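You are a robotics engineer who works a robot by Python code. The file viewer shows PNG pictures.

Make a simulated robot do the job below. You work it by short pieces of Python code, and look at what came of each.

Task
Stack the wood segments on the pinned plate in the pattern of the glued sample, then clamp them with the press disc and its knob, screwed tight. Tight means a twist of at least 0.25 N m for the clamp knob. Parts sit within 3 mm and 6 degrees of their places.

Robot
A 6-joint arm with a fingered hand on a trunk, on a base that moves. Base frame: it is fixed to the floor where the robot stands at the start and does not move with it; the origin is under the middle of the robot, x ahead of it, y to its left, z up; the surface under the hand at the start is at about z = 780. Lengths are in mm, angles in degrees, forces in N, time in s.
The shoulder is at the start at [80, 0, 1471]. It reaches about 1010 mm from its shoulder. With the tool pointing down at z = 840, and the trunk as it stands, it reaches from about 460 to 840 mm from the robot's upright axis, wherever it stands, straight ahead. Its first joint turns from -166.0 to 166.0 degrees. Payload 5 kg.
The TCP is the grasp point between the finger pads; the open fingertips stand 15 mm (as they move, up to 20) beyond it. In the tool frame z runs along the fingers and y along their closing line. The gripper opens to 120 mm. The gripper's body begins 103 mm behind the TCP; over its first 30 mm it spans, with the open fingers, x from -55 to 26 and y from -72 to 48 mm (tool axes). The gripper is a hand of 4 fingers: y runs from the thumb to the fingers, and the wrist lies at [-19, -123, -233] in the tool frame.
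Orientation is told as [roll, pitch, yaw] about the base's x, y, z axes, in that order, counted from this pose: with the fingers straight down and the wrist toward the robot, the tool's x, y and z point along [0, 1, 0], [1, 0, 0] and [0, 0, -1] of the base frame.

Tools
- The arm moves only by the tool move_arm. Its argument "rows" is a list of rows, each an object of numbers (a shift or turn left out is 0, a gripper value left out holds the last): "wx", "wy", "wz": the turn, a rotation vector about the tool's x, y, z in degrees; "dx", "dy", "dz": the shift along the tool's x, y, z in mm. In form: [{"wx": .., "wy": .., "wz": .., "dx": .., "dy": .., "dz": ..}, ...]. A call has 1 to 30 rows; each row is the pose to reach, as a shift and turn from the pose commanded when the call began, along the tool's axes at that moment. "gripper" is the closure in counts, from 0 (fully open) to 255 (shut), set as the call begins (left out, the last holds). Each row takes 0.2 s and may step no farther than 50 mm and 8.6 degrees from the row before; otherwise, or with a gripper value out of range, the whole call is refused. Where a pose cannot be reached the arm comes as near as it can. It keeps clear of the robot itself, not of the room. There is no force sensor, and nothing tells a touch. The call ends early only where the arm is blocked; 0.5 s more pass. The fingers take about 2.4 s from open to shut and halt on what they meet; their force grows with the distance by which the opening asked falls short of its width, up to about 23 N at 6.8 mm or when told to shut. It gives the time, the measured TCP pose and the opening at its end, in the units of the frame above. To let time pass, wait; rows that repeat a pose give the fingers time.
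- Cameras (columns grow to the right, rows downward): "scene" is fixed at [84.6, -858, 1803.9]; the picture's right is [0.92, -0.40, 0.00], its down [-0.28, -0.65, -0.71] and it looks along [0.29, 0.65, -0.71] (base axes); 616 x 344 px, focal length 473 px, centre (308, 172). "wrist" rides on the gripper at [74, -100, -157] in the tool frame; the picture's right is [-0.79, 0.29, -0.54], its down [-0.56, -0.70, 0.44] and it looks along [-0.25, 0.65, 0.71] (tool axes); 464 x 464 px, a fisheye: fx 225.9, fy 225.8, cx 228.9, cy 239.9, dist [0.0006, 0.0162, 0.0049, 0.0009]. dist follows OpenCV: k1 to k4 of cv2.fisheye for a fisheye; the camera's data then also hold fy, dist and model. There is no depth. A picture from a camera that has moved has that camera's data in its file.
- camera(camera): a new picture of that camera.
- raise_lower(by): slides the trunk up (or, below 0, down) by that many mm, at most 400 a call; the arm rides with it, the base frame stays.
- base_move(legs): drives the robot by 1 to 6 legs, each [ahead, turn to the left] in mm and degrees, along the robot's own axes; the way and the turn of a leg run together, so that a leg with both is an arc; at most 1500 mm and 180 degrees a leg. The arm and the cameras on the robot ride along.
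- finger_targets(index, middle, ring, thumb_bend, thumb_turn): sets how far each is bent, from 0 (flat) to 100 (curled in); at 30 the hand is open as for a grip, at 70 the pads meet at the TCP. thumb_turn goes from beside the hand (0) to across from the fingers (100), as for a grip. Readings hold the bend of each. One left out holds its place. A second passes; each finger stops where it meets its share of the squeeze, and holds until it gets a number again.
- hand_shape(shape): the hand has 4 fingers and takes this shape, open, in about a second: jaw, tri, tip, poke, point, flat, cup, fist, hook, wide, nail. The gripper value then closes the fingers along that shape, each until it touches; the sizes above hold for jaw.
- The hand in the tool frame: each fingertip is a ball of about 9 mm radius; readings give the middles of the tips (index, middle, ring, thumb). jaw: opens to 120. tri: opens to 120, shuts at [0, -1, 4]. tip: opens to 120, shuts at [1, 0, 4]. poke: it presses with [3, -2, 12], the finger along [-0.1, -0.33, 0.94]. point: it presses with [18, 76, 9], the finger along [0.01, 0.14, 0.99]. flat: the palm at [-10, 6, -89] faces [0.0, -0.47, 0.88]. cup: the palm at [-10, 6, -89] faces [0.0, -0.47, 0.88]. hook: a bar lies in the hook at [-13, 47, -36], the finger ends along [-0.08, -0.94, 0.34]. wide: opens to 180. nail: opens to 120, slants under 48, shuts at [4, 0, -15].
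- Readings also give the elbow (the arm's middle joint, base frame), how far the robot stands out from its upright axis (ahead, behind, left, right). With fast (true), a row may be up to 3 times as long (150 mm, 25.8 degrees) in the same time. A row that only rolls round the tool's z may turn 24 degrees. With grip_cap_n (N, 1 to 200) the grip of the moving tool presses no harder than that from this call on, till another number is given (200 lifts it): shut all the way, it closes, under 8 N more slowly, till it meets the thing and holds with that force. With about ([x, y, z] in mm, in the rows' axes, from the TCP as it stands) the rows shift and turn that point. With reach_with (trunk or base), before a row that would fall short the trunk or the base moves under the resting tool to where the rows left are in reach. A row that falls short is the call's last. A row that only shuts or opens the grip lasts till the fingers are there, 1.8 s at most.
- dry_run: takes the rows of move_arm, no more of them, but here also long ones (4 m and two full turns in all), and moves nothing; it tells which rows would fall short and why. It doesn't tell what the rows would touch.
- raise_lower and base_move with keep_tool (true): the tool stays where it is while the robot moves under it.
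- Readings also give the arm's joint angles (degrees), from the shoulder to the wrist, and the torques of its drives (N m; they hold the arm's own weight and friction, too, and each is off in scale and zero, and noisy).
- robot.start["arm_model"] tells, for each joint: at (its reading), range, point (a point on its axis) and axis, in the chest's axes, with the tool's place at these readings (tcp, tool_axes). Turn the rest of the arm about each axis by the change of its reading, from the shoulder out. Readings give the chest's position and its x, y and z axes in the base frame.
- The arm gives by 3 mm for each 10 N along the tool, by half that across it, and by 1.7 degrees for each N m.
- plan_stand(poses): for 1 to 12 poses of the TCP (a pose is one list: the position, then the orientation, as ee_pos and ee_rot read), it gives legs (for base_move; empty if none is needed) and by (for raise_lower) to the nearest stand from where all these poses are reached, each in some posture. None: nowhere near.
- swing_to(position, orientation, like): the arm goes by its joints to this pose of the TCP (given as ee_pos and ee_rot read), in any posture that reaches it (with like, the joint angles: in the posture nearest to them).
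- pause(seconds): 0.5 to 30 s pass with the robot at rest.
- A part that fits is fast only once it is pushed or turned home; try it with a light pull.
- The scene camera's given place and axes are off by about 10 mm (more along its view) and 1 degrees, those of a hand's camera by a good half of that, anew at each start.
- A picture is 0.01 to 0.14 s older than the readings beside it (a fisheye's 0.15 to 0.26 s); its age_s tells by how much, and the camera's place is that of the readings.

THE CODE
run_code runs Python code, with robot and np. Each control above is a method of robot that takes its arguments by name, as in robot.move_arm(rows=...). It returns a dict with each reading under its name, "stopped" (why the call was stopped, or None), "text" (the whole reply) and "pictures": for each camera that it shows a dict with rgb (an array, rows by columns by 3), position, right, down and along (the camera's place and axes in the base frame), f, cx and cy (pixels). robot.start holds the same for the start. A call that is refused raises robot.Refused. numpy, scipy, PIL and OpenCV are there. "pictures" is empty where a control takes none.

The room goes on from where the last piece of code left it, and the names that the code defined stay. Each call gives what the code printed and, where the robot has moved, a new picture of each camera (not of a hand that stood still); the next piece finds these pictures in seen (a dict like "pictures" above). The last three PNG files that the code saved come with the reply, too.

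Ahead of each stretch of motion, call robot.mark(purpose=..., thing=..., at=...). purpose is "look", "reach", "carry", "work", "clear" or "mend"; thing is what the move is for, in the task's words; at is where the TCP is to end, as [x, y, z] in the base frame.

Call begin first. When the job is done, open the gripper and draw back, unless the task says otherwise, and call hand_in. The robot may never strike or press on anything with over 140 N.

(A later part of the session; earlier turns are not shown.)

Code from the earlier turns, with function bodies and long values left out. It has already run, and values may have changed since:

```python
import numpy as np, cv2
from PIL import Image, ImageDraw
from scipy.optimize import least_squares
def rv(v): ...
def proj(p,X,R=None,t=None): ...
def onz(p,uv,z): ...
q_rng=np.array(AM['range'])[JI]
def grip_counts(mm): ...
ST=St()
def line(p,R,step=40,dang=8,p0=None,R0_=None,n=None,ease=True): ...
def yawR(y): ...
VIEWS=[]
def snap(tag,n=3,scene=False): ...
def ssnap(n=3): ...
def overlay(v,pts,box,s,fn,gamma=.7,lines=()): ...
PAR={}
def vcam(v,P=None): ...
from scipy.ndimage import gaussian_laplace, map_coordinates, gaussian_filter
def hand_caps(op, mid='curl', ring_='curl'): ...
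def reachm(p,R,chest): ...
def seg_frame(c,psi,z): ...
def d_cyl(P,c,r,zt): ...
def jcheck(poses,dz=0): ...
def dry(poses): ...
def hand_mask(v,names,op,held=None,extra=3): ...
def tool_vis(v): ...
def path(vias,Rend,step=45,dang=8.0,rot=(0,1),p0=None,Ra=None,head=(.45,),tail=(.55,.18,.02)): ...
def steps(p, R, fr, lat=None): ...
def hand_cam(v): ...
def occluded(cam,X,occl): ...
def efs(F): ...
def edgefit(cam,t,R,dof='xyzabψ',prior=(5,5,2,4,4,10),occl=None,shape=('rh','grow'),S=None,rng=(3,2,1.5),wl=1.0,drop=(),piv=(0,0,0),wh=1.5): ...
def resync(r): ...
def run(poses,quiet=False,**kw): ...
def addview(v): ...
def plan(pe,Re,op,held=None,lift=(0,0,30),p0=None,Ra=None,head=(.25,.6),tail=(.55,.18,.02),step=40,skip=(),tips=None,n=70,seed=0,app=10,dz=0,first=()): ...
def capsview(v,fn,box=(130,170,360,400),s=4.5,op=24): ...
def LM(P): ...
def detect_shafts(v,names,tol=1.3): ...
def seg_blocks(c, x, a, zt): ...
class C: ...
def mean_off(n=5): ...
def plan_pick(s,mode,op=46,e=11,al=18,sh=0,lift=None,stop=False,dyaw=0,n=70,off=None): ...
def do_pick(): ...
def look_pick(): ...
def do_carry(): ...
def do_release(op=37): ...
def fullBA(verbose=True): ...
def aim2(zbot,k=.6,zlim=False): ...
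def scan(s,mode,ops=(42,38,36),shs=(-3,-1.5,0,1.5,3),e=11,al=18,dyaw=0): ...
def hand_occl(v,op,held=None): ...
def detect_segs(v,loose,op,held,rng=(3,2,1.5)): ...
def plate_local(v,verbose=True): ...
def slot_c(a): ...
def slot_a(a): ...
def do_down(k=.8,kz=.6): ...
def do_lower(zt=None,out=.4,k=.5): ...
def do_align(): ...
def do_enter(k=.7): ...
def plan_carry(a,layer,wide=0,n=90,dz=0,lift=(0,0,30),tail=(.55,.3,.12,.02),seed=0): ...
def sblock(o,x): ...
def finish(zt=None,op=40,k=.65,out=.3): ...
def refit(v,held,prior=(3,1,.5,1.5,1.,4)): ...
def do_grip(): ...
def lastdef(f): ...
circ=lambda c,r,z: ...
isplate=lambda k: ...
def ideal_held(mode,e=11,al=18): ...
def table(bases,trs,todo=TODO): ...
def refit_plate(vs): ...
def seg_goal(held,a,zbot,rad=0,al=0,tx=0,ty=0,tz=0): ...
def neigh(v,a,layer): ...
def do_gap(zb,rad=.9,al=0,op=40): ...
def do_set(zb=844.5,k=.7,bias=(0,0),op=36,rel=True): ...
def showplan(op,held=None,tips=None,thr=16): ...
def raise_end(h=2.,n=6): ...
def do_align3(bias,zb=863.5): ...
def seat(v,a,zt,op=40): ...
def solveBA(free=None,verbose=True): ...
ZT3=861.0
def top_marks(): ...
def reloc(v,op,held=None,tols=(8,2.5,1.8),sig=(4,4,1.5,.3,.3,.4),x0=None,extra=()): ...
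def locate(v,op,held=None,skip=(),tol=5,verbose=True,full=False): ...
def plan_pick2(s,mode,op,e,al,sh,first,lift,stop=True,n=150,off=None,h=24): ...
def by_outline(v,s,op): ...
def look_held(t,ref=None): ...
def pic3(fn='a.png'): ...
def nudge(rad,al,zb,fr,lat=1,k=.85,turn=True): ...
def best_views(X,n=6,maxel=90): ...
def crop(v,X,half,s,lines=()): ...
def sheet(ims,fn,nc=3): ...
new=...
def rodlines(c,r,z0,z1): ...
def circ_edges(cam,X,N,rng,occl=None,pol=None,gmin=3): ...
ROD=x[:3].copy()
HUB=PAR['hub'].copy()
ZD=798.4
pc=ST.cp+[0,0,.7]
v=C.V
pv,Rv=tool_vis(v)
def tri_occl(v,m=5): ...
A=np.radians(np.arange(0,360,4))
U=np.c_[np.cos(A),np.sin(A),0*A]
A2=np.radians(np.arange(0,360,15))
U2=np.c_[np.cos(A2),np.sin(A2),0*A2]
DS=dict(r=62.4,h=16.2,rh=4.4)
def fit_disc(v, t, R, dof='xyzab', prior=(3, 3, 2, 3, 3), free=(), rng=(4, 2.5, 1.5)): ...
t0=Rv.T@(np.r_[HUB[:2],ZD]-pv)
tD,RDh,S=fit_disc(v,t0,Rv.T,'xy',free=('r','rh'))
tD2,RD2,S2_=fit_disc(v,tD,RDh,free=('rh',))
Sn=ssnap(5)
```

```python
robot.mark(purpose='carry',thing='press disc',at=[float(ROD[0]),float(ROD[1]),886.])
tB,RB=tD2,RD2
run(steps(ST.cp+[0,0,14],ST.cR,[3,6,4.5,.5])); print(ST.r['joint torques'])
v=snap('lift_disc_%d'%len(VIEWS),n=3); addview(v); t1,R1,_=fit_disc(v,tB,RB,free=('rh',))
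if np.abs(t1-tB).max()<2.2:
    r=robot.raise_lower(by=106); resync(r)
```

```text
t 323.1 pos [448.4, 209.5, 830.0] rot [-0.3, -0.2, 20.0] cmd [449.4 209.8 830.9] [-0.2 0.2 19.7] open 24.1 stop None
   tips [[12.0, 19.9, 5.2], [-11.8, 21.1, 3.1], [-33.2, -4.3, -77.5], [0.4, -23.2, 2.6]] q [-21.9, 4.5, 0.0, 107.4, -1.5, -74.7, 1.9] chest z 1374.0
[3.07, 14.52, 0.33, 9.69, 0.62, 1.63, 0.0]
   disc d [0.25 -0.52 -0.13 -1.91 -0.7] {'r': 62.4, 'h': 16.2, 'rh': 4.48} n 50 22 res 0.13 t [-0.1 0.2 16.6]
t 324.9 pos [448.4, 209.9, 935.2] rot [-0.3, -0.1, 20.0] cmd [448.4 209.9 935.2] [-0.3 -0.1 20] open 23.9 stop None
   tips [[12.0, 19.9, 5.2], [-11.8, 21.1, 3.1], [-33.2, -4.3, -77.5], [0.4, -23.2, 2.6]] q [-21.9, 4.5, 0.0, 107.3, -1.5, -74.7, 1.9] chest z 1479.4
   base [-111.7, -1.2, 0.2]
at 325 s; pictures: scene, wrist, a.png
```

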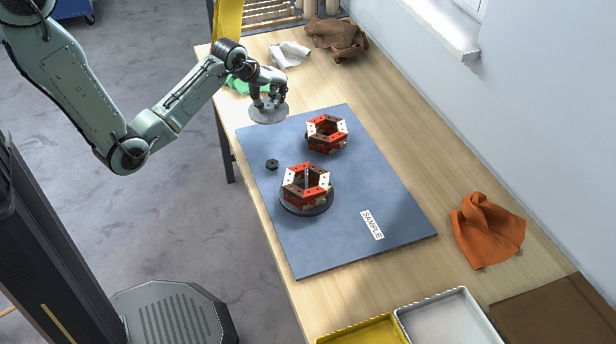

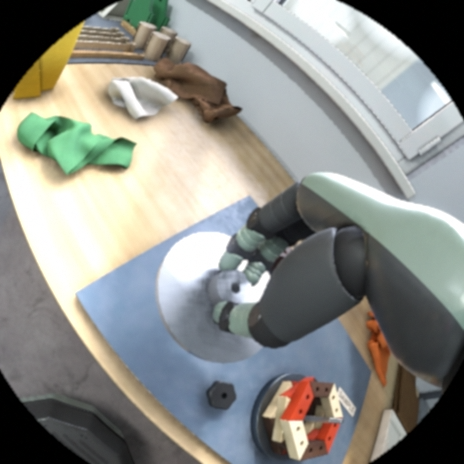

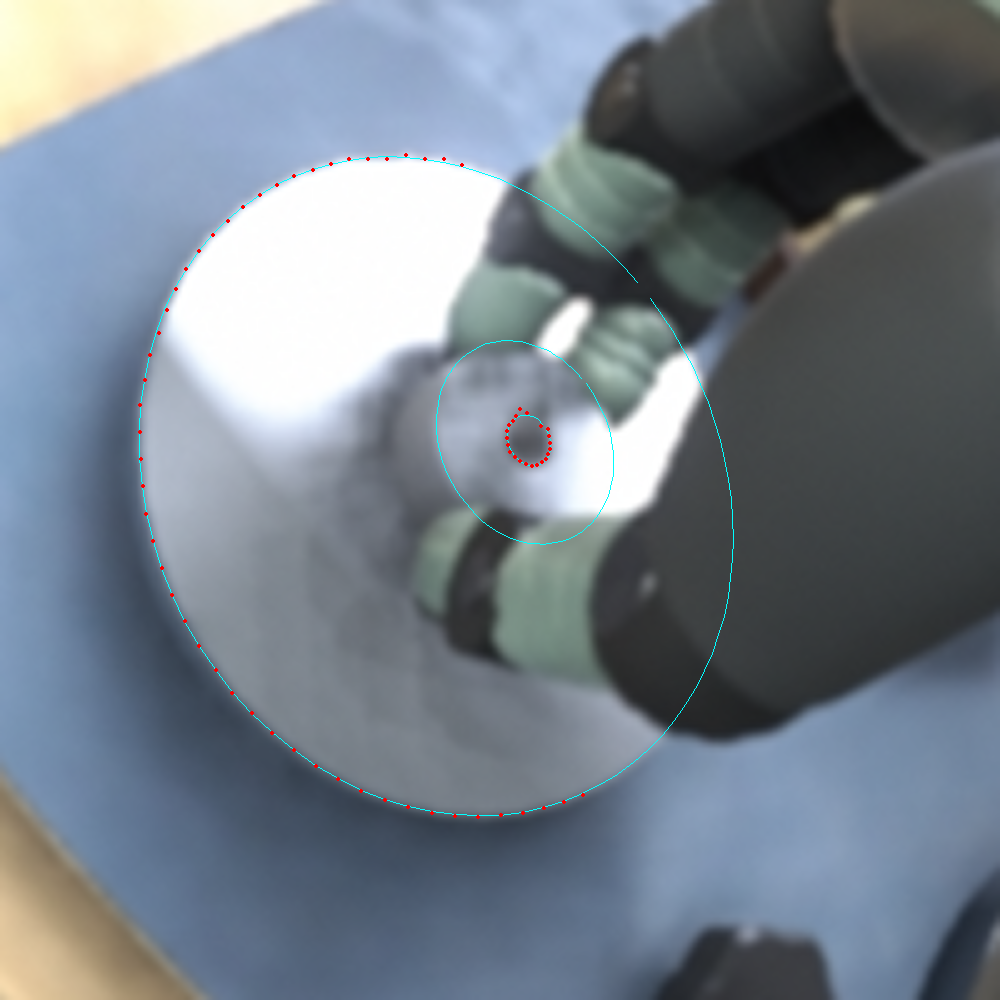

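```python
def tri_mask(v,X,disc=None):
    pv,Rv=tool_vis(v); H,rad=tri_occl(v); c=vcam(v); m=~occluded(c,X,(pv+H@Rv.T,rad))
    if disc is not None:
        t=pv+Rv@disc[0]; n=(Rv@disc[1])[:,2]; o=np.array(c['position']); d=X-o
        for dz in(0,-8):
            k=((t+n*dz-o)@n)/(d@n); m&=~((k<1)&(np.linalg.norm(o+d*k[:,None]-t-n*dz,axis=1)<66))
    return m
_hand_mask0=hand_mask; HD=[None]
def hand_mask(v,names,op,held=None,extra=3):
    if ST.r['shape']=='tip': return _hand_mask0(v,names,op,held,extra)
    X=LM(PAR); m=tri_mask(v,np.array([X[k] for k in names]),HD[0]); return [k for k,a in zip(names,m) if a]
HD[0]=(t1,R1)
v=snap('up_disc_%d'%len(VIEWS),n=5); locate(v,26); tH,RH_,_=fit_disc(v,t1,R1,free=('rh',)); pv,Rv=tool_vis(v)
print('disc normal',np.degrees((Rv@RH_)[:2,2]).round(2))
def rod_obs(v,zs,r=4.,tol=1.6):
    c=vcam(v); o=[]; s=np.arange(-14,14.01,.125); occ=hand_occl(v,v.get('state',(0,0,30))[2]) 
    for z in zs:
        x=np.r_[ROD[:2],z]; d=x-c['position']; b=np.cross(d,[0,0,1.])
        if d@c['along']<0 or np.linalg.norm(b)/np.linalg.norm(d)<.27 or np.linalg.norm(d)>300: continue
        b/=np.linalg.norm(b); uv=proj(c,x); tg=proj(c,x+[0,0,1.])-uv; L=np.linalg.norm(tg); tg/=L; n=np.array([tg[1],-tg[0]]); w=abs((proj(c,x+r*b)-proj(c,x-r*b))@n)/2
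        if np.hypot(*(uv-232))>245 or uv.min()<15 or uv.max()>448 or w>11.5 or occluded(c,np.array([x+6*b,x-6*b]),occ).any(): continue
        G=uv+s[None,:,None]*n+np.array([-1,0,1])[:,None,None]*tg*min(1.5,2*L)
        I=np.stack([map_coordinates(v['rgb'][...,ch],[G[...,1],G[...,0]],order=1).mean(0) for ch in range(3)],-1)
        g=gaussian_filter(np.linalg.norm(I[8:]-I[:-8],axis=1),3); s2=s[4:-4]; e=[]
        for sg in(-1,1):
            m=np.where(np.abs(s2-sg*w)<=tol*w/4.5)[0]; j=m[g[m].argmax()]
            if j in(m[0],m[-1]) or g[j]<5: break
            e.append(s2[j])
        if len(e)==2 and abs(e[1]-e[0]-2*w)<.22*w:
            k=(proj(c,x+b)-uv)@n; o.append((b[:2],b[:2]@x[:2]+(e[0]+e[1])/2/k,(e[1]-e[0])/abs(k),z,v['tag']))
    return o
ROD[:2]=[454.4,-48.8]
RO=sum([rod_obs(w,[835,845,855,865,872,882,888,894]) for w in new+[v]],[])
B=np.array([o[0] for o in RO]); y=np.array([o[1] for o in RO]); so=least_squares(lambda x:(B@x-y)/.2,ROD[:2],loss='soft_l1'); print(len(RO),so.x.round(2),'width',np.median([o[2] for o in RO]).round(2))
res=B@so.x-y
for tg in dict.fromkeys(o[4] for o in RO):
    m=[i for i,o in enumerate(RO) if o[4]==tg]; print(tg,len(m),B[m[0]].round(1),np.median(res[m]).round(2),end=' | ')
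```

```text
up_disc_157 {'knob': [-0.1, -0.1], 't0': [-0.1, 0.2], 't1': [-0.2, 0.3], 't10': [-0.2, 0.2], 't11': [-0.2, 0.2], 't8': [0.2, 0.0], 't2': [0.1, 0.1], 't3': [-0.0, 0.2], 't4': [0.2, 0.4], 't5': [0.5, 0.1], 't6': [-0.0, -0.1], 't7': [-0.0, 0.0], 'rd_835': 0.2, 'rd_865': 0.6} 
   dv [-0.3 0.72 0.04 0.01 0.07 0.13] tool [448.7 209.7 934.5] [-0.2 0 20.1]
   disc d [-0.26 0.29 -0.09 0.52 0.59] {'r': 62.4, 'h': 16.2, 'rh': 4.37} n 46 24 res 0.19 t [0.3 0.1 16.7]
disc normal [0.27 -0.06]
103 [454.08 -48.79] width 8.28
pp2_r1_80 3 [0.7 -0.7] 0.27 | in_r1_81 3 [0.7 -0.7] -0.09 | dn_r1_82 5 [0.7 -0.7] 0.01 | at_r5_84 3 [1 0.1] 0.2 | at_r5_85 5 [1 0.1] -0.03 | grip_r5_86 5 [1 0.1] -0.02 | pp_r5_87 1 [0.8 -0.6] 0.27 | in_r5_89 1 [0.8 -0.6] 0.25 | dn_r5_90 5 [0.8 -0.6] -0.09 | stuck_91 5 [0.8 -0.6] -0.08 | pp2_r5_92 3 [0.7 -0.7] -0.18 | in_r5_93 3 [0.7 -0.7] 0.22 | rel_r5_94 7 [0.7 -0.7] 0.01 | pp_b2_98 1 [-0.2 -1] -0.04 | pp2_b2_99 1 [-0.1 -1] 0.18 | in_b2_100 3 [-0.1 -1] -0.05 | dn_b2_101 5 [-0.1 -1] -0.08 | rel_b2_102 3 [-0.1 -1] 0.03 | pp_b6_106 4 [-0 -1] 0.07 | pp2_b6_107 4 [-0 -1] -0.06 | dn_b6_108 7 [0 -1] -0.06 | rel_b6_109 7 [0 -1] -0.06 | pp_c1_112 1 [-0.7 -0.7] 0.18 | pp2_c1_113 1 [-0.7 -0.7] 0.22 | dn_c1_114 2 [-0.7 -0.7] 0.12 | pp_r4_118 1 [-1 0.2] 0.23 | pp2_r4_119 2 [-1 0.2] -0.01 | dn_r4_120 3 [-1 0.2] 0.12 | rel_r4_121 4 [-1 0.2] 0.15 | pp_r6_125 3 [-1 0.1] -0.62 | pp_c5_136 1 [-0.6 -0.8] 0.31 | in_c5_138 1 [-0.6 -0.8] 0.48 |
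at 325 s; pictures: a.png
```

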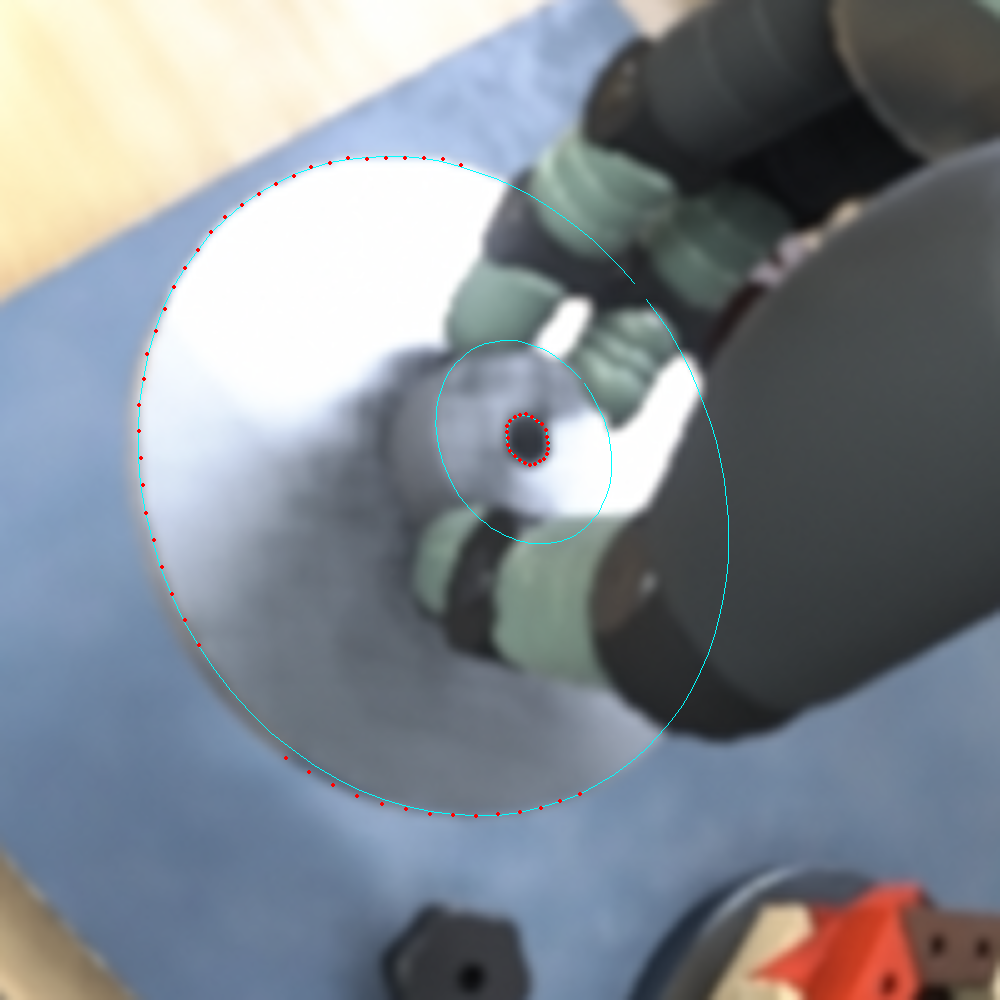

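```python
ROD[:]=[454.15,-48.8,901.5]; HD[0]=(tH,RH_)
def disc_err(v):
    pv,Rv=tool_vis(v); t,R=HD[0]; n=(Rv@R)[:,2]; top=pv+Rv@t+n*16.2; bot=pv+Rv@t-n*8
    print('   mouth err',(bot-ROD)[:2].round(2),'top err',(top-ROD)[:2].round(2),'bottom z %.1f'%bot[2],'tilt',np.degrees(n[:2]).round(2),'act-cmd',(pv-v['cp']).round(1),'torq',ST.r['joint torques']); return bot
def look_disc(tag):
    C.V=snap('%s_%d'%(tag,len(VIEWS)),n=5); locate(C.V,26); t,R,_=fit_disc(C.V,*HD[0],prior=(1.5,1.5,1,1.5,1.5),free=('rh',)); HD[0]=(t,R); C.bot=disc_err(C.V)
bot=disc_err(v); d=np.r_[ROD[:2],907]-bot
ps=path([ST.cp+d*.5+[0,0,5],ST.cp+d*.9+[0,0,3],ST.cp+d],ST.cR,step=40,head=(.25,.6),tail=(.6,.35,.15,.05,.01))
print([p.round(0).tolist() for p,R in ps],jcheck(ps),dry(ps)[:25])
run(ps); look_disc('pp_disc')
```

```text
mouth err [-5.46 258.78] top err [-5.34 258.76] bottom z 909.8 tilt [0.27 -0.06] act-cmd [0.3 -0.2 -0.7] torq [1.68, 14.75, -0.18, 10.51, 0.49, 1.62, 0.06]
[[449.0, 200.0, 936.0], [449.0, 176.0, 937.0], [450.0, 140.0, 938.0], [451.0, 104.0, 939.0], [451.0, 69.0, 939.0], [452.0, 33.0, 938.0], [453.0, -3.0, 937.0], [453.0, -27.0, 935.0], [454.0, -41.0, 934.0], [454.0, -47.0, 933.0], [454.0, -48.0, 933.0], [454.0, -49.0, 932.0]] (np.float64(27.1), 4, np.float64(5.5), array([16, 3, 109, 21, -81, -34])) every row is in reach
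fin
t 327.6 pos [454.0, -50.1, 932.1] rot [-0.3, 0.0, 19.6] cmd [453.9 -48.9 932.4] [-0.3 -0.1 20] open 23.8 stop None
   tips [[12.0, 19.9, 5.2], [-10.9, 20.7, 3.6], [-33.2, -4.3, -77.5], [0.4, -23.2, 2.6]] q [16.3, 3.2, 0.0, 108.4, 20.6, -80.7, -33.5] chest z 1479.4
pp_disc_158 {'s1': [-0.1, -0.0], 's2': [-0.1, 0.0], 's3': [0.0, 0.1], 's4': [-0.1, 0.0], 's5': [0.1, -0.0], 's6': [0.1, 0.1], 's7': [-0.0, -0.0], 's8': [0.1, -0.0], 's9': [-0.1, -0.0], 's10': [-0.1, -0.0], 's11': [-0.0, -0.0], 's12': [0.1, -0.2], 'knob': [0.0, 0.0]} 
   dv [-1.38 0.71 0.35 0.05 0 -0.04] tool [451.7 -51.2 931.9] [-0.2 0.1 19.6]
   disc d [-0.38 0.05 0.34 -0.03 -1.3] {'r': 62.4, 'h': 16.2, 'rh': 4.25} n 47 24 res 0.22 t [0.5 -0.2 16.4]
   mouth err [-2.66 -2.13] top err [-3.07 -2.12] bottom z 907.5 tilt [-0.96 0.03] act-cmd [-2.1 -2.3 -0.6] torq [2.29, 13.18, -0.32, 10.46, 1.41, 1.35, 0.01]
at 328 s; pictures: scene, wrist, a.png
```

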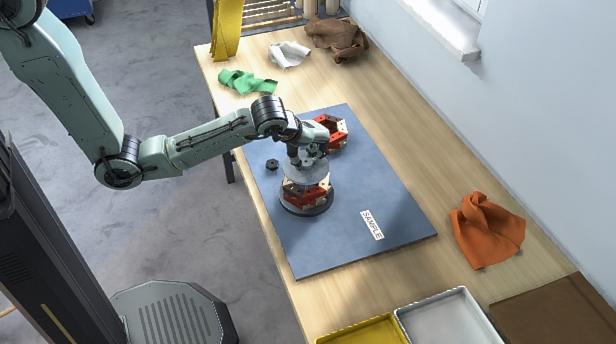

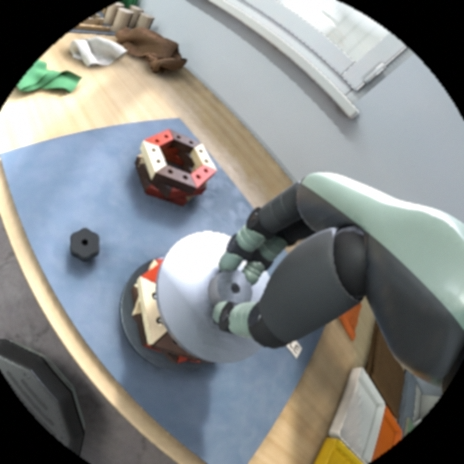

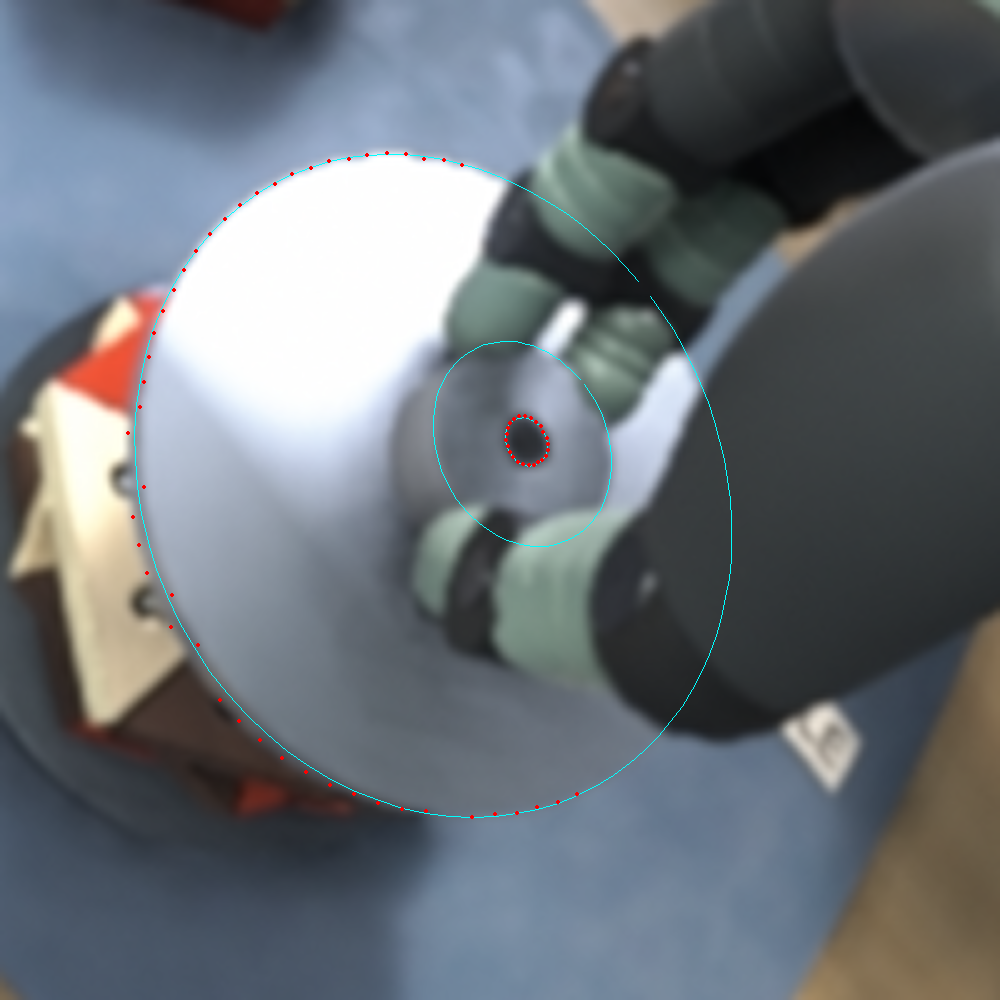

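```python
def disc_occl(v):
    pv,Rv=tool_vis(v); t,R=HD[0]; P=np.concatenate([t+(r*U+[0,0,z])@R.T for r in(59,52,44,35) for z in(0,-6)]); H,rad=tri_occl(v)
    return pv+np.r_[P,H]@Rv.T,np.r_[np.full(len(P),6.),rad]
def chk_c5(v):
    a=slot_a(148); t,R=seg_frame(slot_c(a),a,ZT3); G=edgefit(vcam(v),t,R,'xy',prior=(2,2,1,1,1,2),rng=(2,1.5),drop=(4,5),shape=('grow',),occl=disc_occl(v)); print('   c5 world',(G['t']-t)[:2].round(2),efs(G))
chk_c5(C.V)
d=np.r_[ROD[:2],903.5]-C.bot; d[:2]*=.9
run(steps(ST.cp+d,ST.cR,[1,1.5,1.4,.05],lat=2),quiet=True); look_disc('pp2_disc'); chk_c5(C.V)
```

```text
c5 world [-0.37 0.61] d [0.63 -0.32 0 0 0 0] ex {'grow': -0.02} res {1: -0.02, 3: -0.02} rms 0.05 n 16
pp2_disc_159 {'s1': [-0.1, -0.0], 's2': [0.1, 0.0], 's3': [0.0, 0.1], 's4': [-0.1, 0.0], 's5': [0.4, 0.1], 's6': [0.1, 0.1], 's7': [-0.2, -0.1], 's8': [-0.0, 0.1], 's9': [-0.1, -0.0], 's10': [-0.1, -0.1], 's11': [0.1, -0.1], 's12': [0.0, -0.1], 'knob': [0.1, 0.1]} 
   dv [0.18 0.07 -0.56 -0.07 0.06 -0] tool [454.7 -49 927.7] [-0.4 0.2 19.5]
   disc d [-0.5 0.12 1.06 -1.11 -1.33] {'r': 62.4, 'h': 16.2, 'rh': 4.17} n 48 24 res 0.37 t [0.7 -0.7 15.4]
   mouth err [-0.08 0.02] top err [-1.03 0.58] bottom z 904.3 tilt [-2.26 1.32] act-cmd [-1.6 -2 -0.8] torq [2.18, 13.87, 0.32, 9.71, 1.49, 1.38, 0.07]
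   c5 world [-0.28 0.69] d [0.6 -0.44 0 0 0 0] ex {'grow': -0.02} res {1: 0.01, 3: -0.01} rms 0.06 n 15
at 329 s; pictures: scene, wrist, a.png
```

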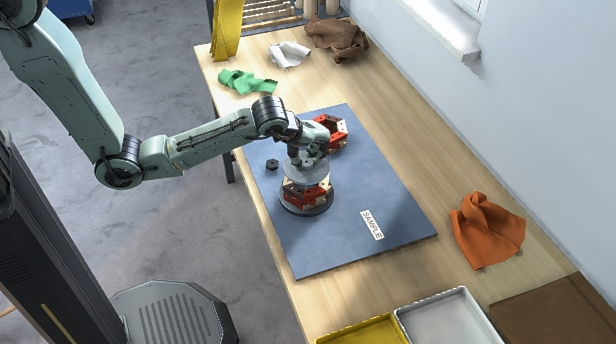

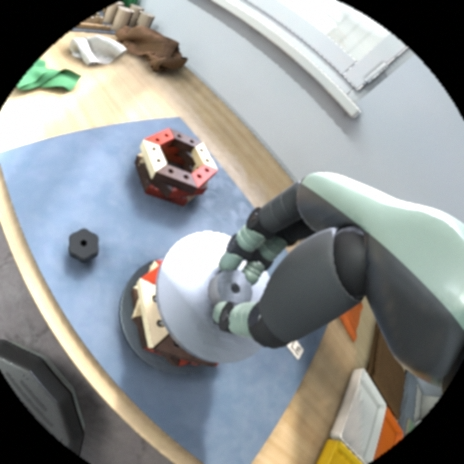

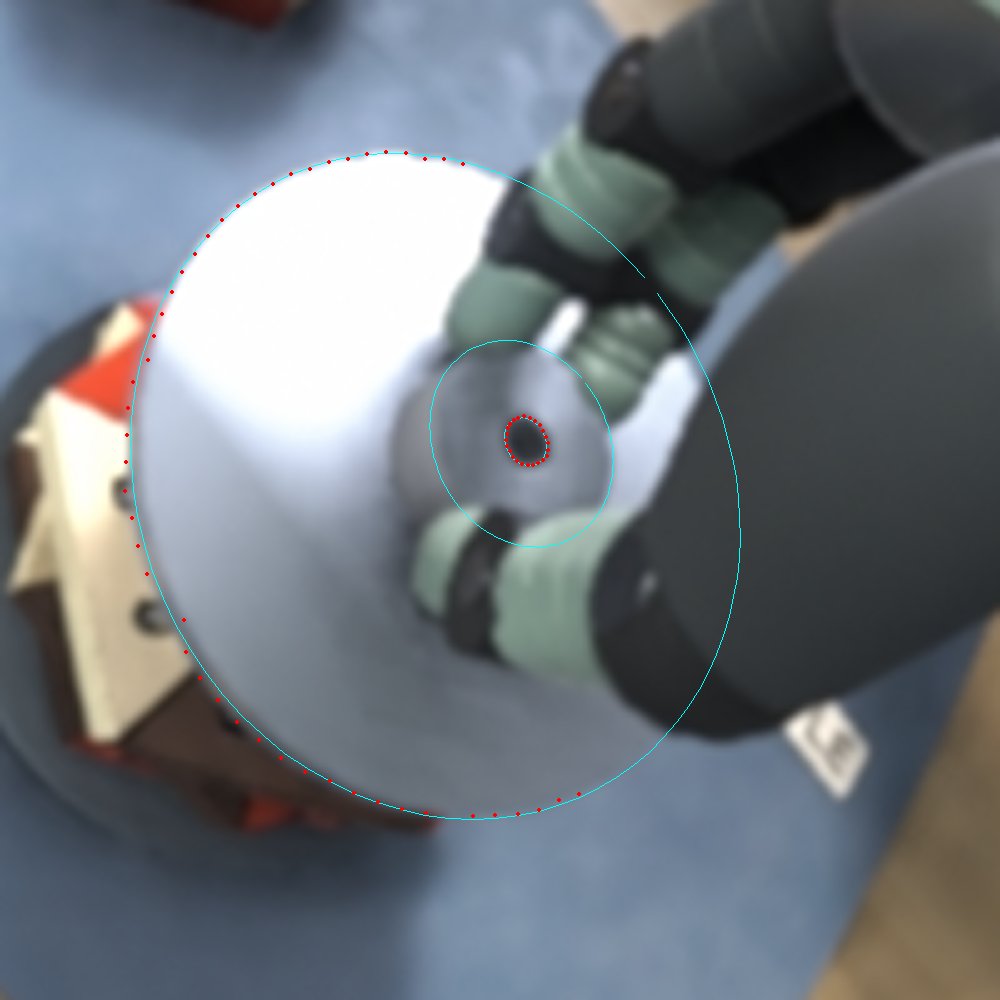

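```python
HD[0]=(tH,RH_); C.bot=disc_err(C.V)
def look_disc(tag):
    C.V=snap('%s_%d'%(tag,len(VIEWS)),n=4); locate(C.V,26); fit_disc(C.V,*HD[0],prior=(1.5,1.5,1,1,1),free=('rh',),rng=(2,1.2)); C.bot=disc_err(C.V)
run(steps(ST.cp+[-.5,.1,-8.5],ST.cR,[1,2,2.2,2.2,1,.05],lat=1)); look_disc('in_disc')
```

```text
mouth err [0.45 -0] top err [0.6 0.06] bottom z 902.9 tilt [0.36 0.16] act-cmd [-1.6 -2 -0.8] torq [2.18, 13.87, 0.32, 9.71, 1.49, 1.38, 0.07]
t 330.1 pos [454.5, -46.6, 920.3] rot [-0.5, 0.1, 19.7] cmd [455.8 -46.9 920] [-0.3 -0.1 20] open 23.9 stop None
   tips [[12.0, 19.9, 5.2], [-10.9, 20.7, 3.6], [-33.2, -4.3, -77.5], [0.4, -23.2, 2.6]] q [15.7, 2.9, 0.0, 106.9, 20.4, -78.7, -33.6] chest z 1479.4
in_disc_160 {'s1': [-0.1, -0.1], 's2': [0.0, 0.1], 's3': [-0.1, 0.1], 's4': [-0.1, -0.0], 's5': [0.1, 0.0], 's6': [0.1, 0.0], 's7': [-0.0, -0.0], 's8': [-0.1, 0.0], 's9': [0.1, 0.0], 's10': [-0.2, 0.0], 's11': [0.2, -0.1], 's12': [0.2, -0.0], 'knob': [0.0, 0.0]} 
   dv [0.64 -0.1 0.1 0.02 0.03 -0.07] tool [454.6 -47.6 920.1] [-0.4 0.1 19.5]
   disc d [-0.19 -0.06 -0.08 0.17 0.15] {'r': 62.4, 'h': 16.2, 'rh': 4.27} n 47 24 res 0.15 t [0.3 -0.1 16.8]
   mouth err [0.35 1.35] top err [0.49 1.41] bottom z 895.4 tilt [0.33 0.15] act-cmd [-1.2 -0.7 0.1] torq [1.86, 13.38, -0.17, 10.55, 1.48, 1.35, 0.02]
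at 330 s; pictures: scene, wrist, a.png
```

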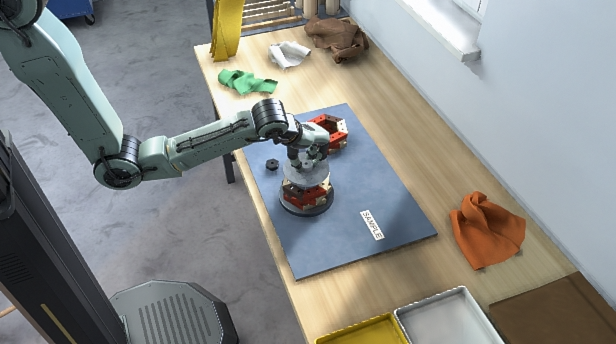

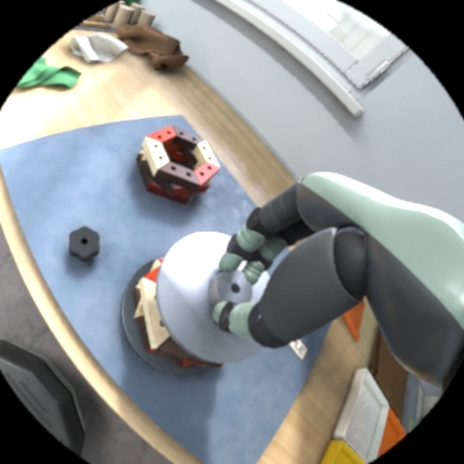

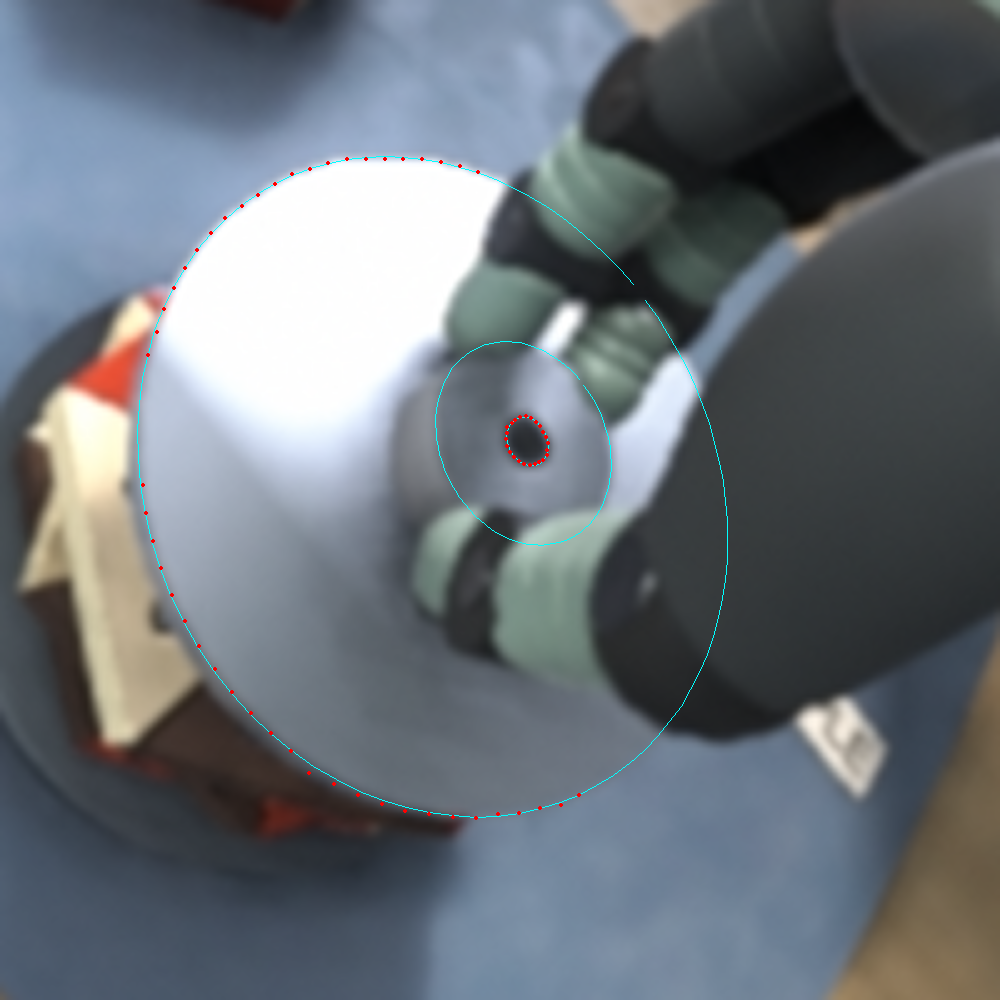

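```python
run(steps(ST.cp+[-.2,-1.0,-12],ST.cR,[1,2.5,3,3,2.4,.1],lat=1)); look_disc('in_disc')
if C.bot[2]<885.5 and ST.r['joint torques'][1]>11:
    L=C.bot[2]-860.6; e=-.5*(C.bot-ROD)[:2]
    run(steps(ST.cp+np.r_[e,-L],ST.cR,[2.5,4.5,4.5,4.5,3.5,2,1,.1],lat=2)); look_disc('dn_disc')
```

```text
t 331.5 pos [454.7, -47.8, 907.7] rot [-0.5, 0.0, 19.7] cmd [455.6 -47.9 908] [-0.3 -0.1 20] open 24.0 stop None
   tips [[10.8, 21.1, 4.2], [-11.5, 20.8, 4.1], [-33.2, -4.3, -77.5], [1.3, -24.1, 4.4]] q [15.7, 2.4, 0.0, 105.2, 20.5, -76.7, -34.4] chest z 1479.4
in_disc_161 {'s1': [-0.1, -0.1], 's2': [0.1, -0.0], 's3': [-0.2, -0.1], 's4': [-0.1, 0.1], 's5': [0.0, -0.1], 's6': [0.3, 0.2], 's7': [-0.1, 0.0], 's8': [0.0, 0.0], 's9': [-0.1, -0.0], 's10': [-0.1, -0.0], 's11': [0.1, 0.1], 's12': [0.2, 0.0], 'knob': [-0.0, -0.0]} 
   dv [-0.53 0.42 -0.12 0.06 0.07 -0.01] tool [454.4 -47.8 907.4] [-0.4 0.1 19.5]
   disc d [-0.57 -0.12 -0.05 0.06 -0.07] {'r': 62.4, 'h': 16.2, 'rh': 4.3} n 46 24 res 0.16 t [0.4 -0.5 16.8]
   mouth err [0.2 1.18] top err [0.34 1.25] bottom z 882.7 tilt [0.32 0.17] act-cmd [-1.2 0.1 -0.5] torq [1.84, 11.92, 0.37, 9.87, 1.59, 1.07, 0.04]
t 333.2 pos [454.4, -48.1, 885.8] rot [-0.5, -0.1, 19.7] cmd [455.5 -48.5 885.9] [-0.3 -0.1 20] open 24.0 stop None
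   tips [[12.1, 19.7, 3.9], [-10.7, 20.4, 3.7], [-33.2, -4.3, -77.5], [-0.2, -23.8, 2.4]] q [15.9, 2.0, 0.0, 102.1, 21.1, -73.4, -36.0] chest z 1480.1
dn_disc_162 {'s1': [-0.1, -0.1], 's2': [-0.1, -0.0], 's3': [-0.0, 0.1], 's4': [-0.1, 0.1], 's5': [0.2, 0.0], 's6': [0.0, -0.0], 's7': [-0.1, 0.1], 's8': [0.0, 0.1], 's9': [-0.1, -0.0], 's10': [-0.1, 0.0], 's11': [0.2, -0.1], 's12': [0.1, -0.2], 'knob': [0.1, 0.0]} 
   dv [-0.48 -0.26 -0.64 0.02 0.15 -0.04] tool [453.4 -49.1 886.1] [-0.4 0.1 19.6]
   disc d [-0.58 0.07 0.7 -0.27 -0.54] {'r': 62.4, 'h': 16.2, 'rh': 4.75} n 42 14 res 0.28 t [0.5 -0.4 16]
   mouth err [-0.78 -0.19] top err [-0.64 -0.12] bottom z 861.3 tilt [0.32 0.18] act-cmd [-2 -0.7 0.2] torq [2.12, 12.69, 0.12, 8.99, 1.21, 1.28, -0.08]
at 333 s; pictures: scene, wrist, a.png
```

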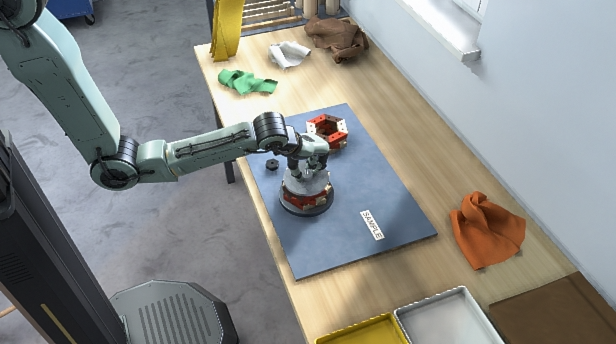

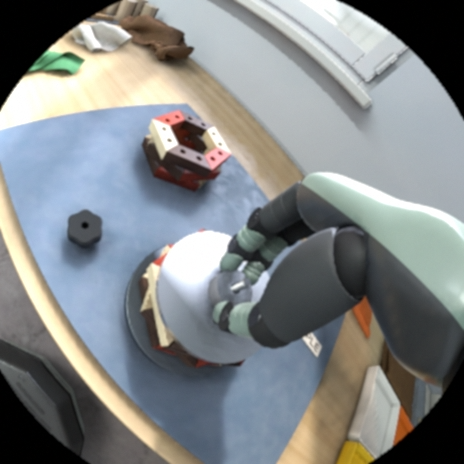

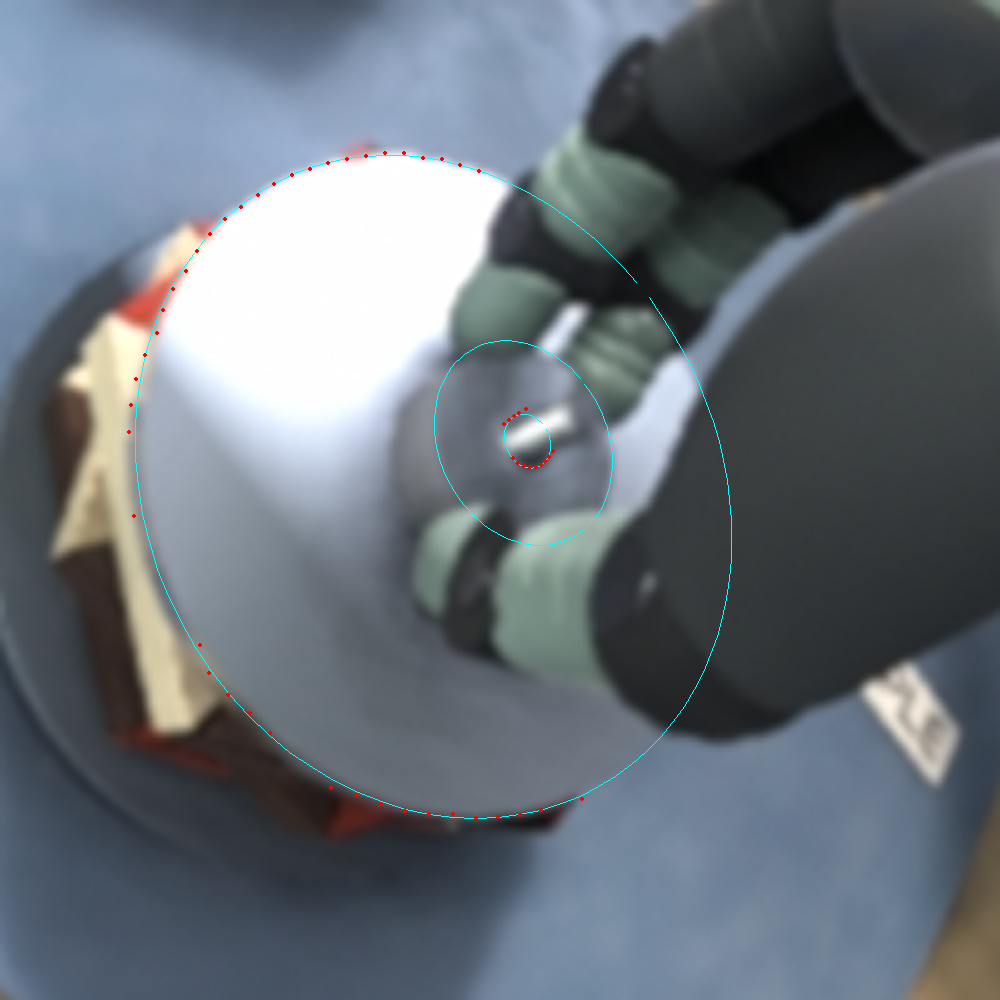

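```python
robot.mark(purpose='clear',thing='press disc',at=[float(ST.cp[0]),float(ST.cp[1]),915.])
run([(ST.cp,ST.cR)],gripper=grip_counts(54)); HD[0]=None
AK=np.radians(np.arange(0,360,5)); UK=np.c_[np.cos(AK),np.sin(AK),0*AK]
def knob_outline(c,phi,r0=18.6,a=1.3): return c+(r0+a*np.cos(6*(AK-np.radians(phi))))[:,None]*UK
K=PAR['knob'].copy()
for tg in('at_r2','dn_c6_67','pp2_r6_127','dn_c5_139','dn_disc_162'):
    w=[x for x in VIEWS if x['tag']==tg][0]; c=vcam(w); E,m,ok,wt=circ_edges(c,K+18.7*UK,UK,3.5,gmin=6); far=((K+18.7*UK-c['position'])*UK).sum(1)>-8; ok&=far
    P=onz(c,E,K[2])-K; r=np.hypot(P[:,0],P[:,1]); th=np.arctan2(P[:,1],P[:,0]); M=np.c_[np.ones(len(th)),np.cos(6*th),np.sin(6*th)]
    x=least_squares(lambda x:(M@x-r)[ok]/.3,[18.5,0,0],loss='soft_l1').x; print(tg,ok.sum(),'r0 %.2f amp %.2f lobe at %.1f'%(x[0],np.hypot(x[1],x[2]),np.degrees(np.arctan2(x[2],x[1]))/6))
C.V=snap('rel_disc_%d'%len(VIEWS),n=4); locate(C.V,54); overlay(C.V,[],(130,200,330,400),5,'a.png',1.)
Sn=ssnap(5); overlay(Sn,[],(265,140,350,225),11,'b.png',.9)
```

```text
t 334.8 pos [453.0, -49.7, 886.3] rot [-0.5, 0.0, 19.7] cmd [455.5 -48.5 885.9] [-0.3 -0.1 20] open 54.4 stop None
   tips [[10.9, 34.9, 4.5], [-11.9, 34.9, 5.0], [-33.5, -7.7, -66.1], [-0.2, -38.0, 3.7]] q [16.0, 2.0, 0.0, 102.0, 21.0, -73.4, -36.1] chest z 1480.0
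at_r2 72 r0 19.70 amp 1.10 lobe at -3.4
dn_c6_67 58 r0 19.65 amp 1.21 lobe at -3.9
pp2_r6_127 45 r0 19.88 amp 1.01 lobe at -3.9
dn_c5_139 43 r0 18.74 amp 1.13 lobe at -1.7
dn_disc_162 41 r0 18.63 amp 0.98 lobe at -3.4
rel_disc_163 {'s1': [-0.0, 0.0], 's2': [0.0, 0.0], 's3': [-0.1, 0.0], 's4': [-0.1, 0.1], 's5': [0.1, 0.0], 's6': [0.0, -0.0], 's7': [0.0, 0.1], 's8': [0.0, -0.1], 's9': [-0.2, -0.1], 's10': [-0.1, 0.0], 's11': [0.1, -0.0], 's12': [0.1, -0.1], 'knob': [-0.0, -0.0], 't4': [0.1, 0.2]} 
   dv [-0.66 -0.68 0.11 0.01 0.13 0] tool [453.7 -49.9 884.8] [-0.3 0.2 19.6]
at 335 s; pictures: scene, wrist, a.png, b.png
```

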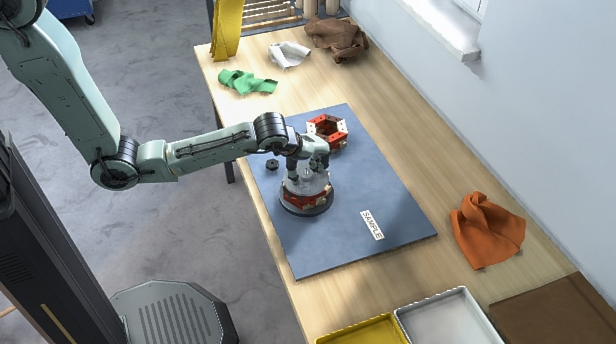

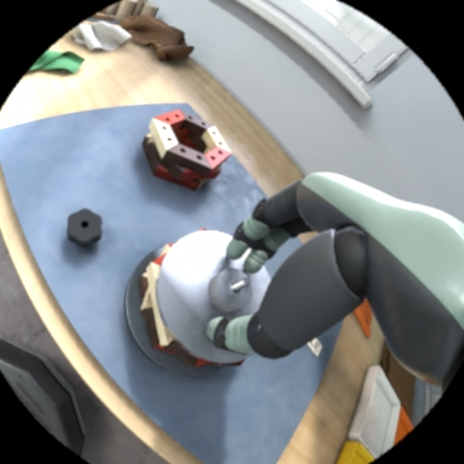

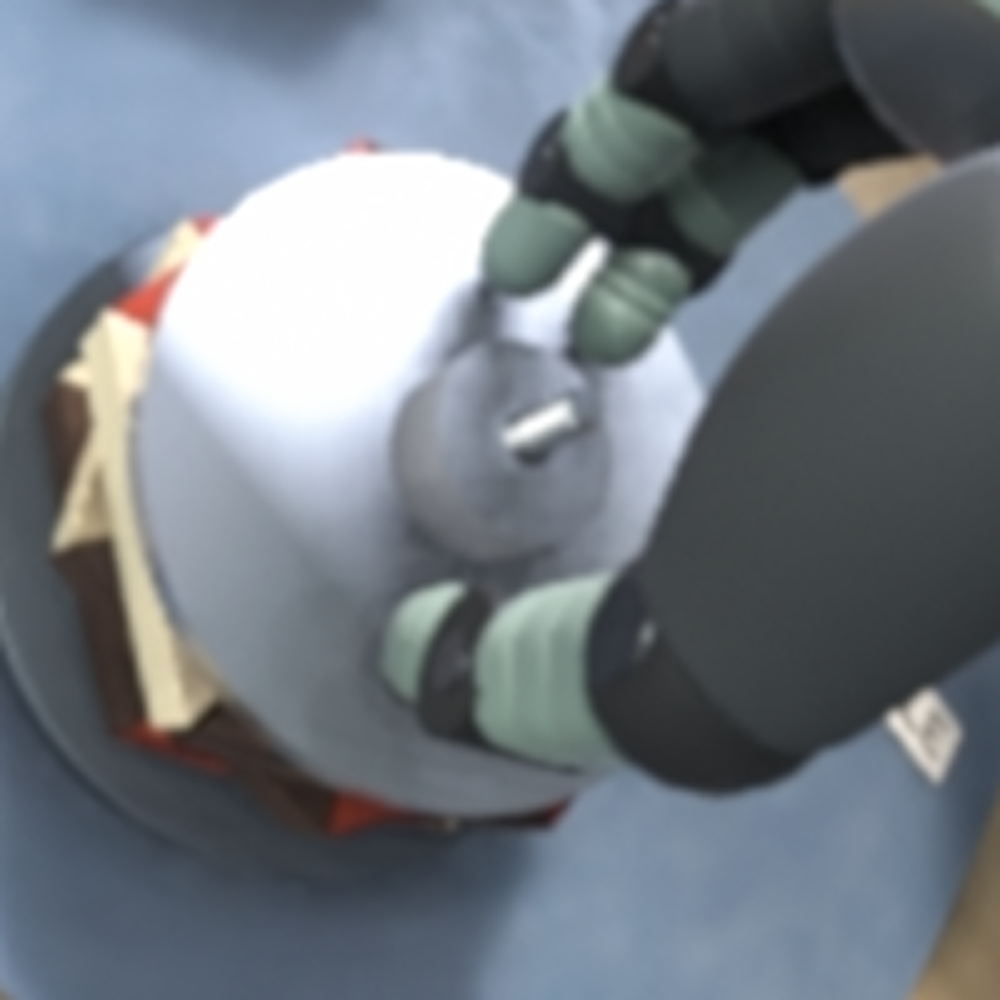

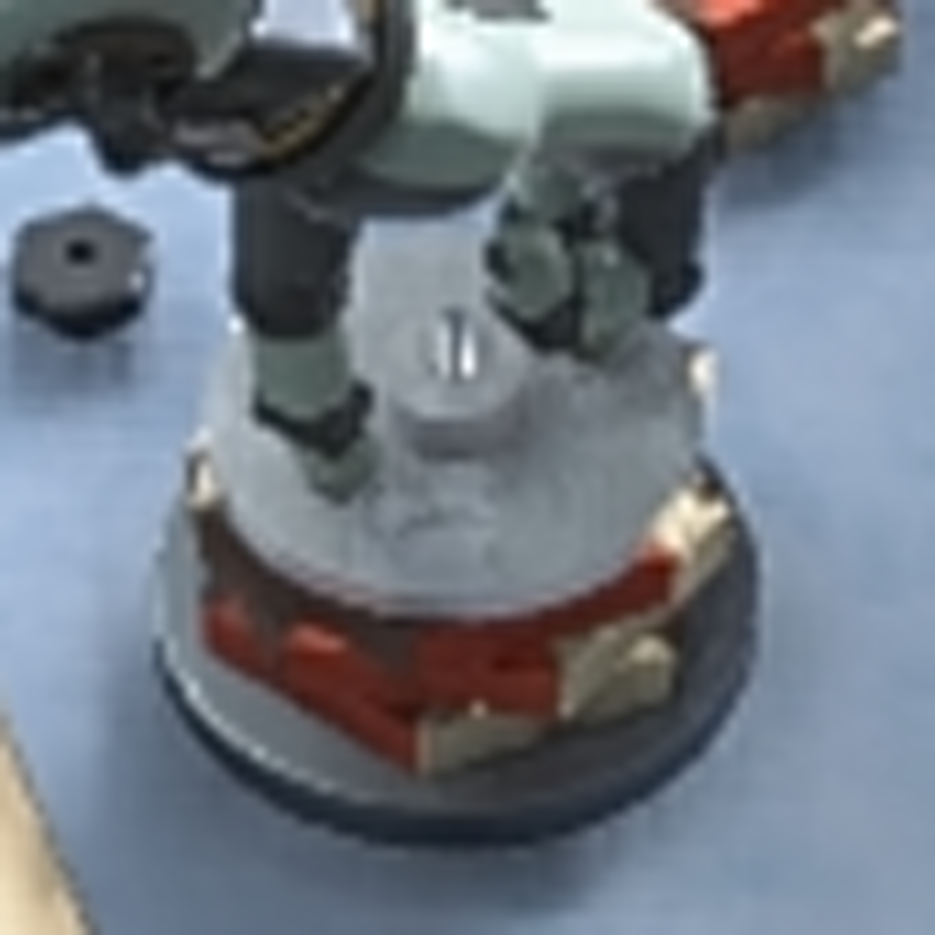

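```python
def clr3(ps,op,extra=None,start=None):
    H,rad,nm=hand_caps(op,'s'); rad=rad+1.5; out=[]; prev=start or (ST.cp,ST.cR)
    if extra is not None: H=np.r_[H,extra]; rad=np.r_[rad,np.zeros(len(extra))]
    for p,R in ps:
        m={}
        for pp,RR in line(p,R,p0=prev[0],R0_=prev[1],n=3,ease=False):
            P=pp+H@RR.T
            for k,(c_,r_,z_) in dict(stack=(ROD,69,869.5),hub=(ROD,18,885.5),rod=(ROD,4,902),plate=(ROD,77,806.5),sample=(PAR['samp'],69,844.6)).items(): m[k]=min(m.get(k,999),(d_cyl(P,c_,r_,z_)-rad).min())
        k=min(m,key=m.get); out.append((k,round(float(m[k])))); prev=(p,R)
    return out
K=PAR['knob'].copy(); yk=56.4; C.R=yawR(yk); C.p=np.r_[K[:2],814.6]-C.R@np.array([0,.3,0]); d,Q=mean_off(4); print(d.round(1))
g=C.p+d+[0,0,28]
C.ps=path([ST.cp+[0,0,14],ST.cp+[-6,16,32],g+[12,-45,62],g+[1,-4,22],g],C.R@Q,step=38,rot=(.2,.85),head=(.2,.45,.7),tail=(.55,.25,.08,.01))
print([p.round(0).tolist() for p,R in C.ps],clr3(C.ps,54),jcheck(C.ps),dry(C.ps)[:25],clr3([(C.p,C.R)],54,start=(g,C.R)))
ch=np.array(ST.r['chest position'])+[0,0,78]
for z in(912,926):
    print(z,[(y,round(reachm(np.r_[ROD[:2],z],yawR(y),ch)[0])) for y in range(-165,181,15)])
print([(y,np.round(reachm(np.r_[ROD[:2],920],yawR(y),ch)[1]).tolist()) for y in (-150,-120,-60,0,60,120,150)]); print(q_rng.round())
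```

```text
[1.5 0.7 0.3]
[[455.0, -48.0, 893.0], [454.0, -44.0, 909.0], [446.0, -24.0, 918.0], [438.0, -0.0, 915.0], [429.0, 23.0, 911.0], [421.0, 47.0, 905.0], [415.0, 68.0, 893.0], [411.0, 85.0, 875.0], [409.0, 92.0, 856.0], [409.0, 93.0, 846.0], [409.0, 93.0, 843.0], [409.0, 93.0, 843.0]] [('stack', 4), ('hub', 8), ('hub', 19), ('hub', 28), ('stack', 28), ('stack', 27), ('stack', 30), ('stack', 36), ('stack', 41), ('stack', 43), ('stack', 43), ('stack', 43)] (np.float64(26.5), 4, np.float64(6.2), array([3, 1, 95, 32, -78, -61])) every row is in reach
fin [('stack', 40)]
912 [(-165, 2), (-150, 2), (-135, 3), (-120, 6), (-105, 11), (-90, 18), (-75, 26), (-60, 32), (-45, 27), (-30, 23), (-15, 22), (0, 23), (15, 27), (30, 32), (45, 37), (60, 29), (75, 22), (90, 16), (105, 11), (120, 8), (135, 7), (150, 6), (165, 1), (180, -11)]
926 [(-165, -1), (-150, -1), (-135, 0), (-120, 4), (-105, 9), (-90, 16), (-75, 24), (-60, 32), (-45, 27), (-30, 23), (-15, 22), (0, 23), (15, 27), (30, 32), (45, 35), (60, 27), (75, 20), (90, 14), (105, 9), (120, 6), (135, 3), (150, 2), (165, 1), (180, -11)]
[(-150, [-3.0, 33.0, 50.0, -18.0, -115.0, 150.0]), (-120, [-7.0, 23.0, 65.0, -31.0, -110.0, 122.0]), (-60, [-7.0, 4.0, 92.0, -34.0, -81.0, 68.0]), (0, [11.0, -1.0, 98.0, 7.0, -61.0, -12.0]), (60, [20.0, 13.0, 80.0, 36.0, -87.0, -80.0]), (120, [14.0, 33.0, 50.0, 27.0, -108.0, -132.0]), (150, [9.0, 39.0, 38.0, 14.0, -111.0, -158.0])]
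[[-164 164]
 [-66 124]
 [2 147]
 [-164 164]
 [-115 115]
 [-172 172]]
at 335 s; pictures: scene, wrist
```

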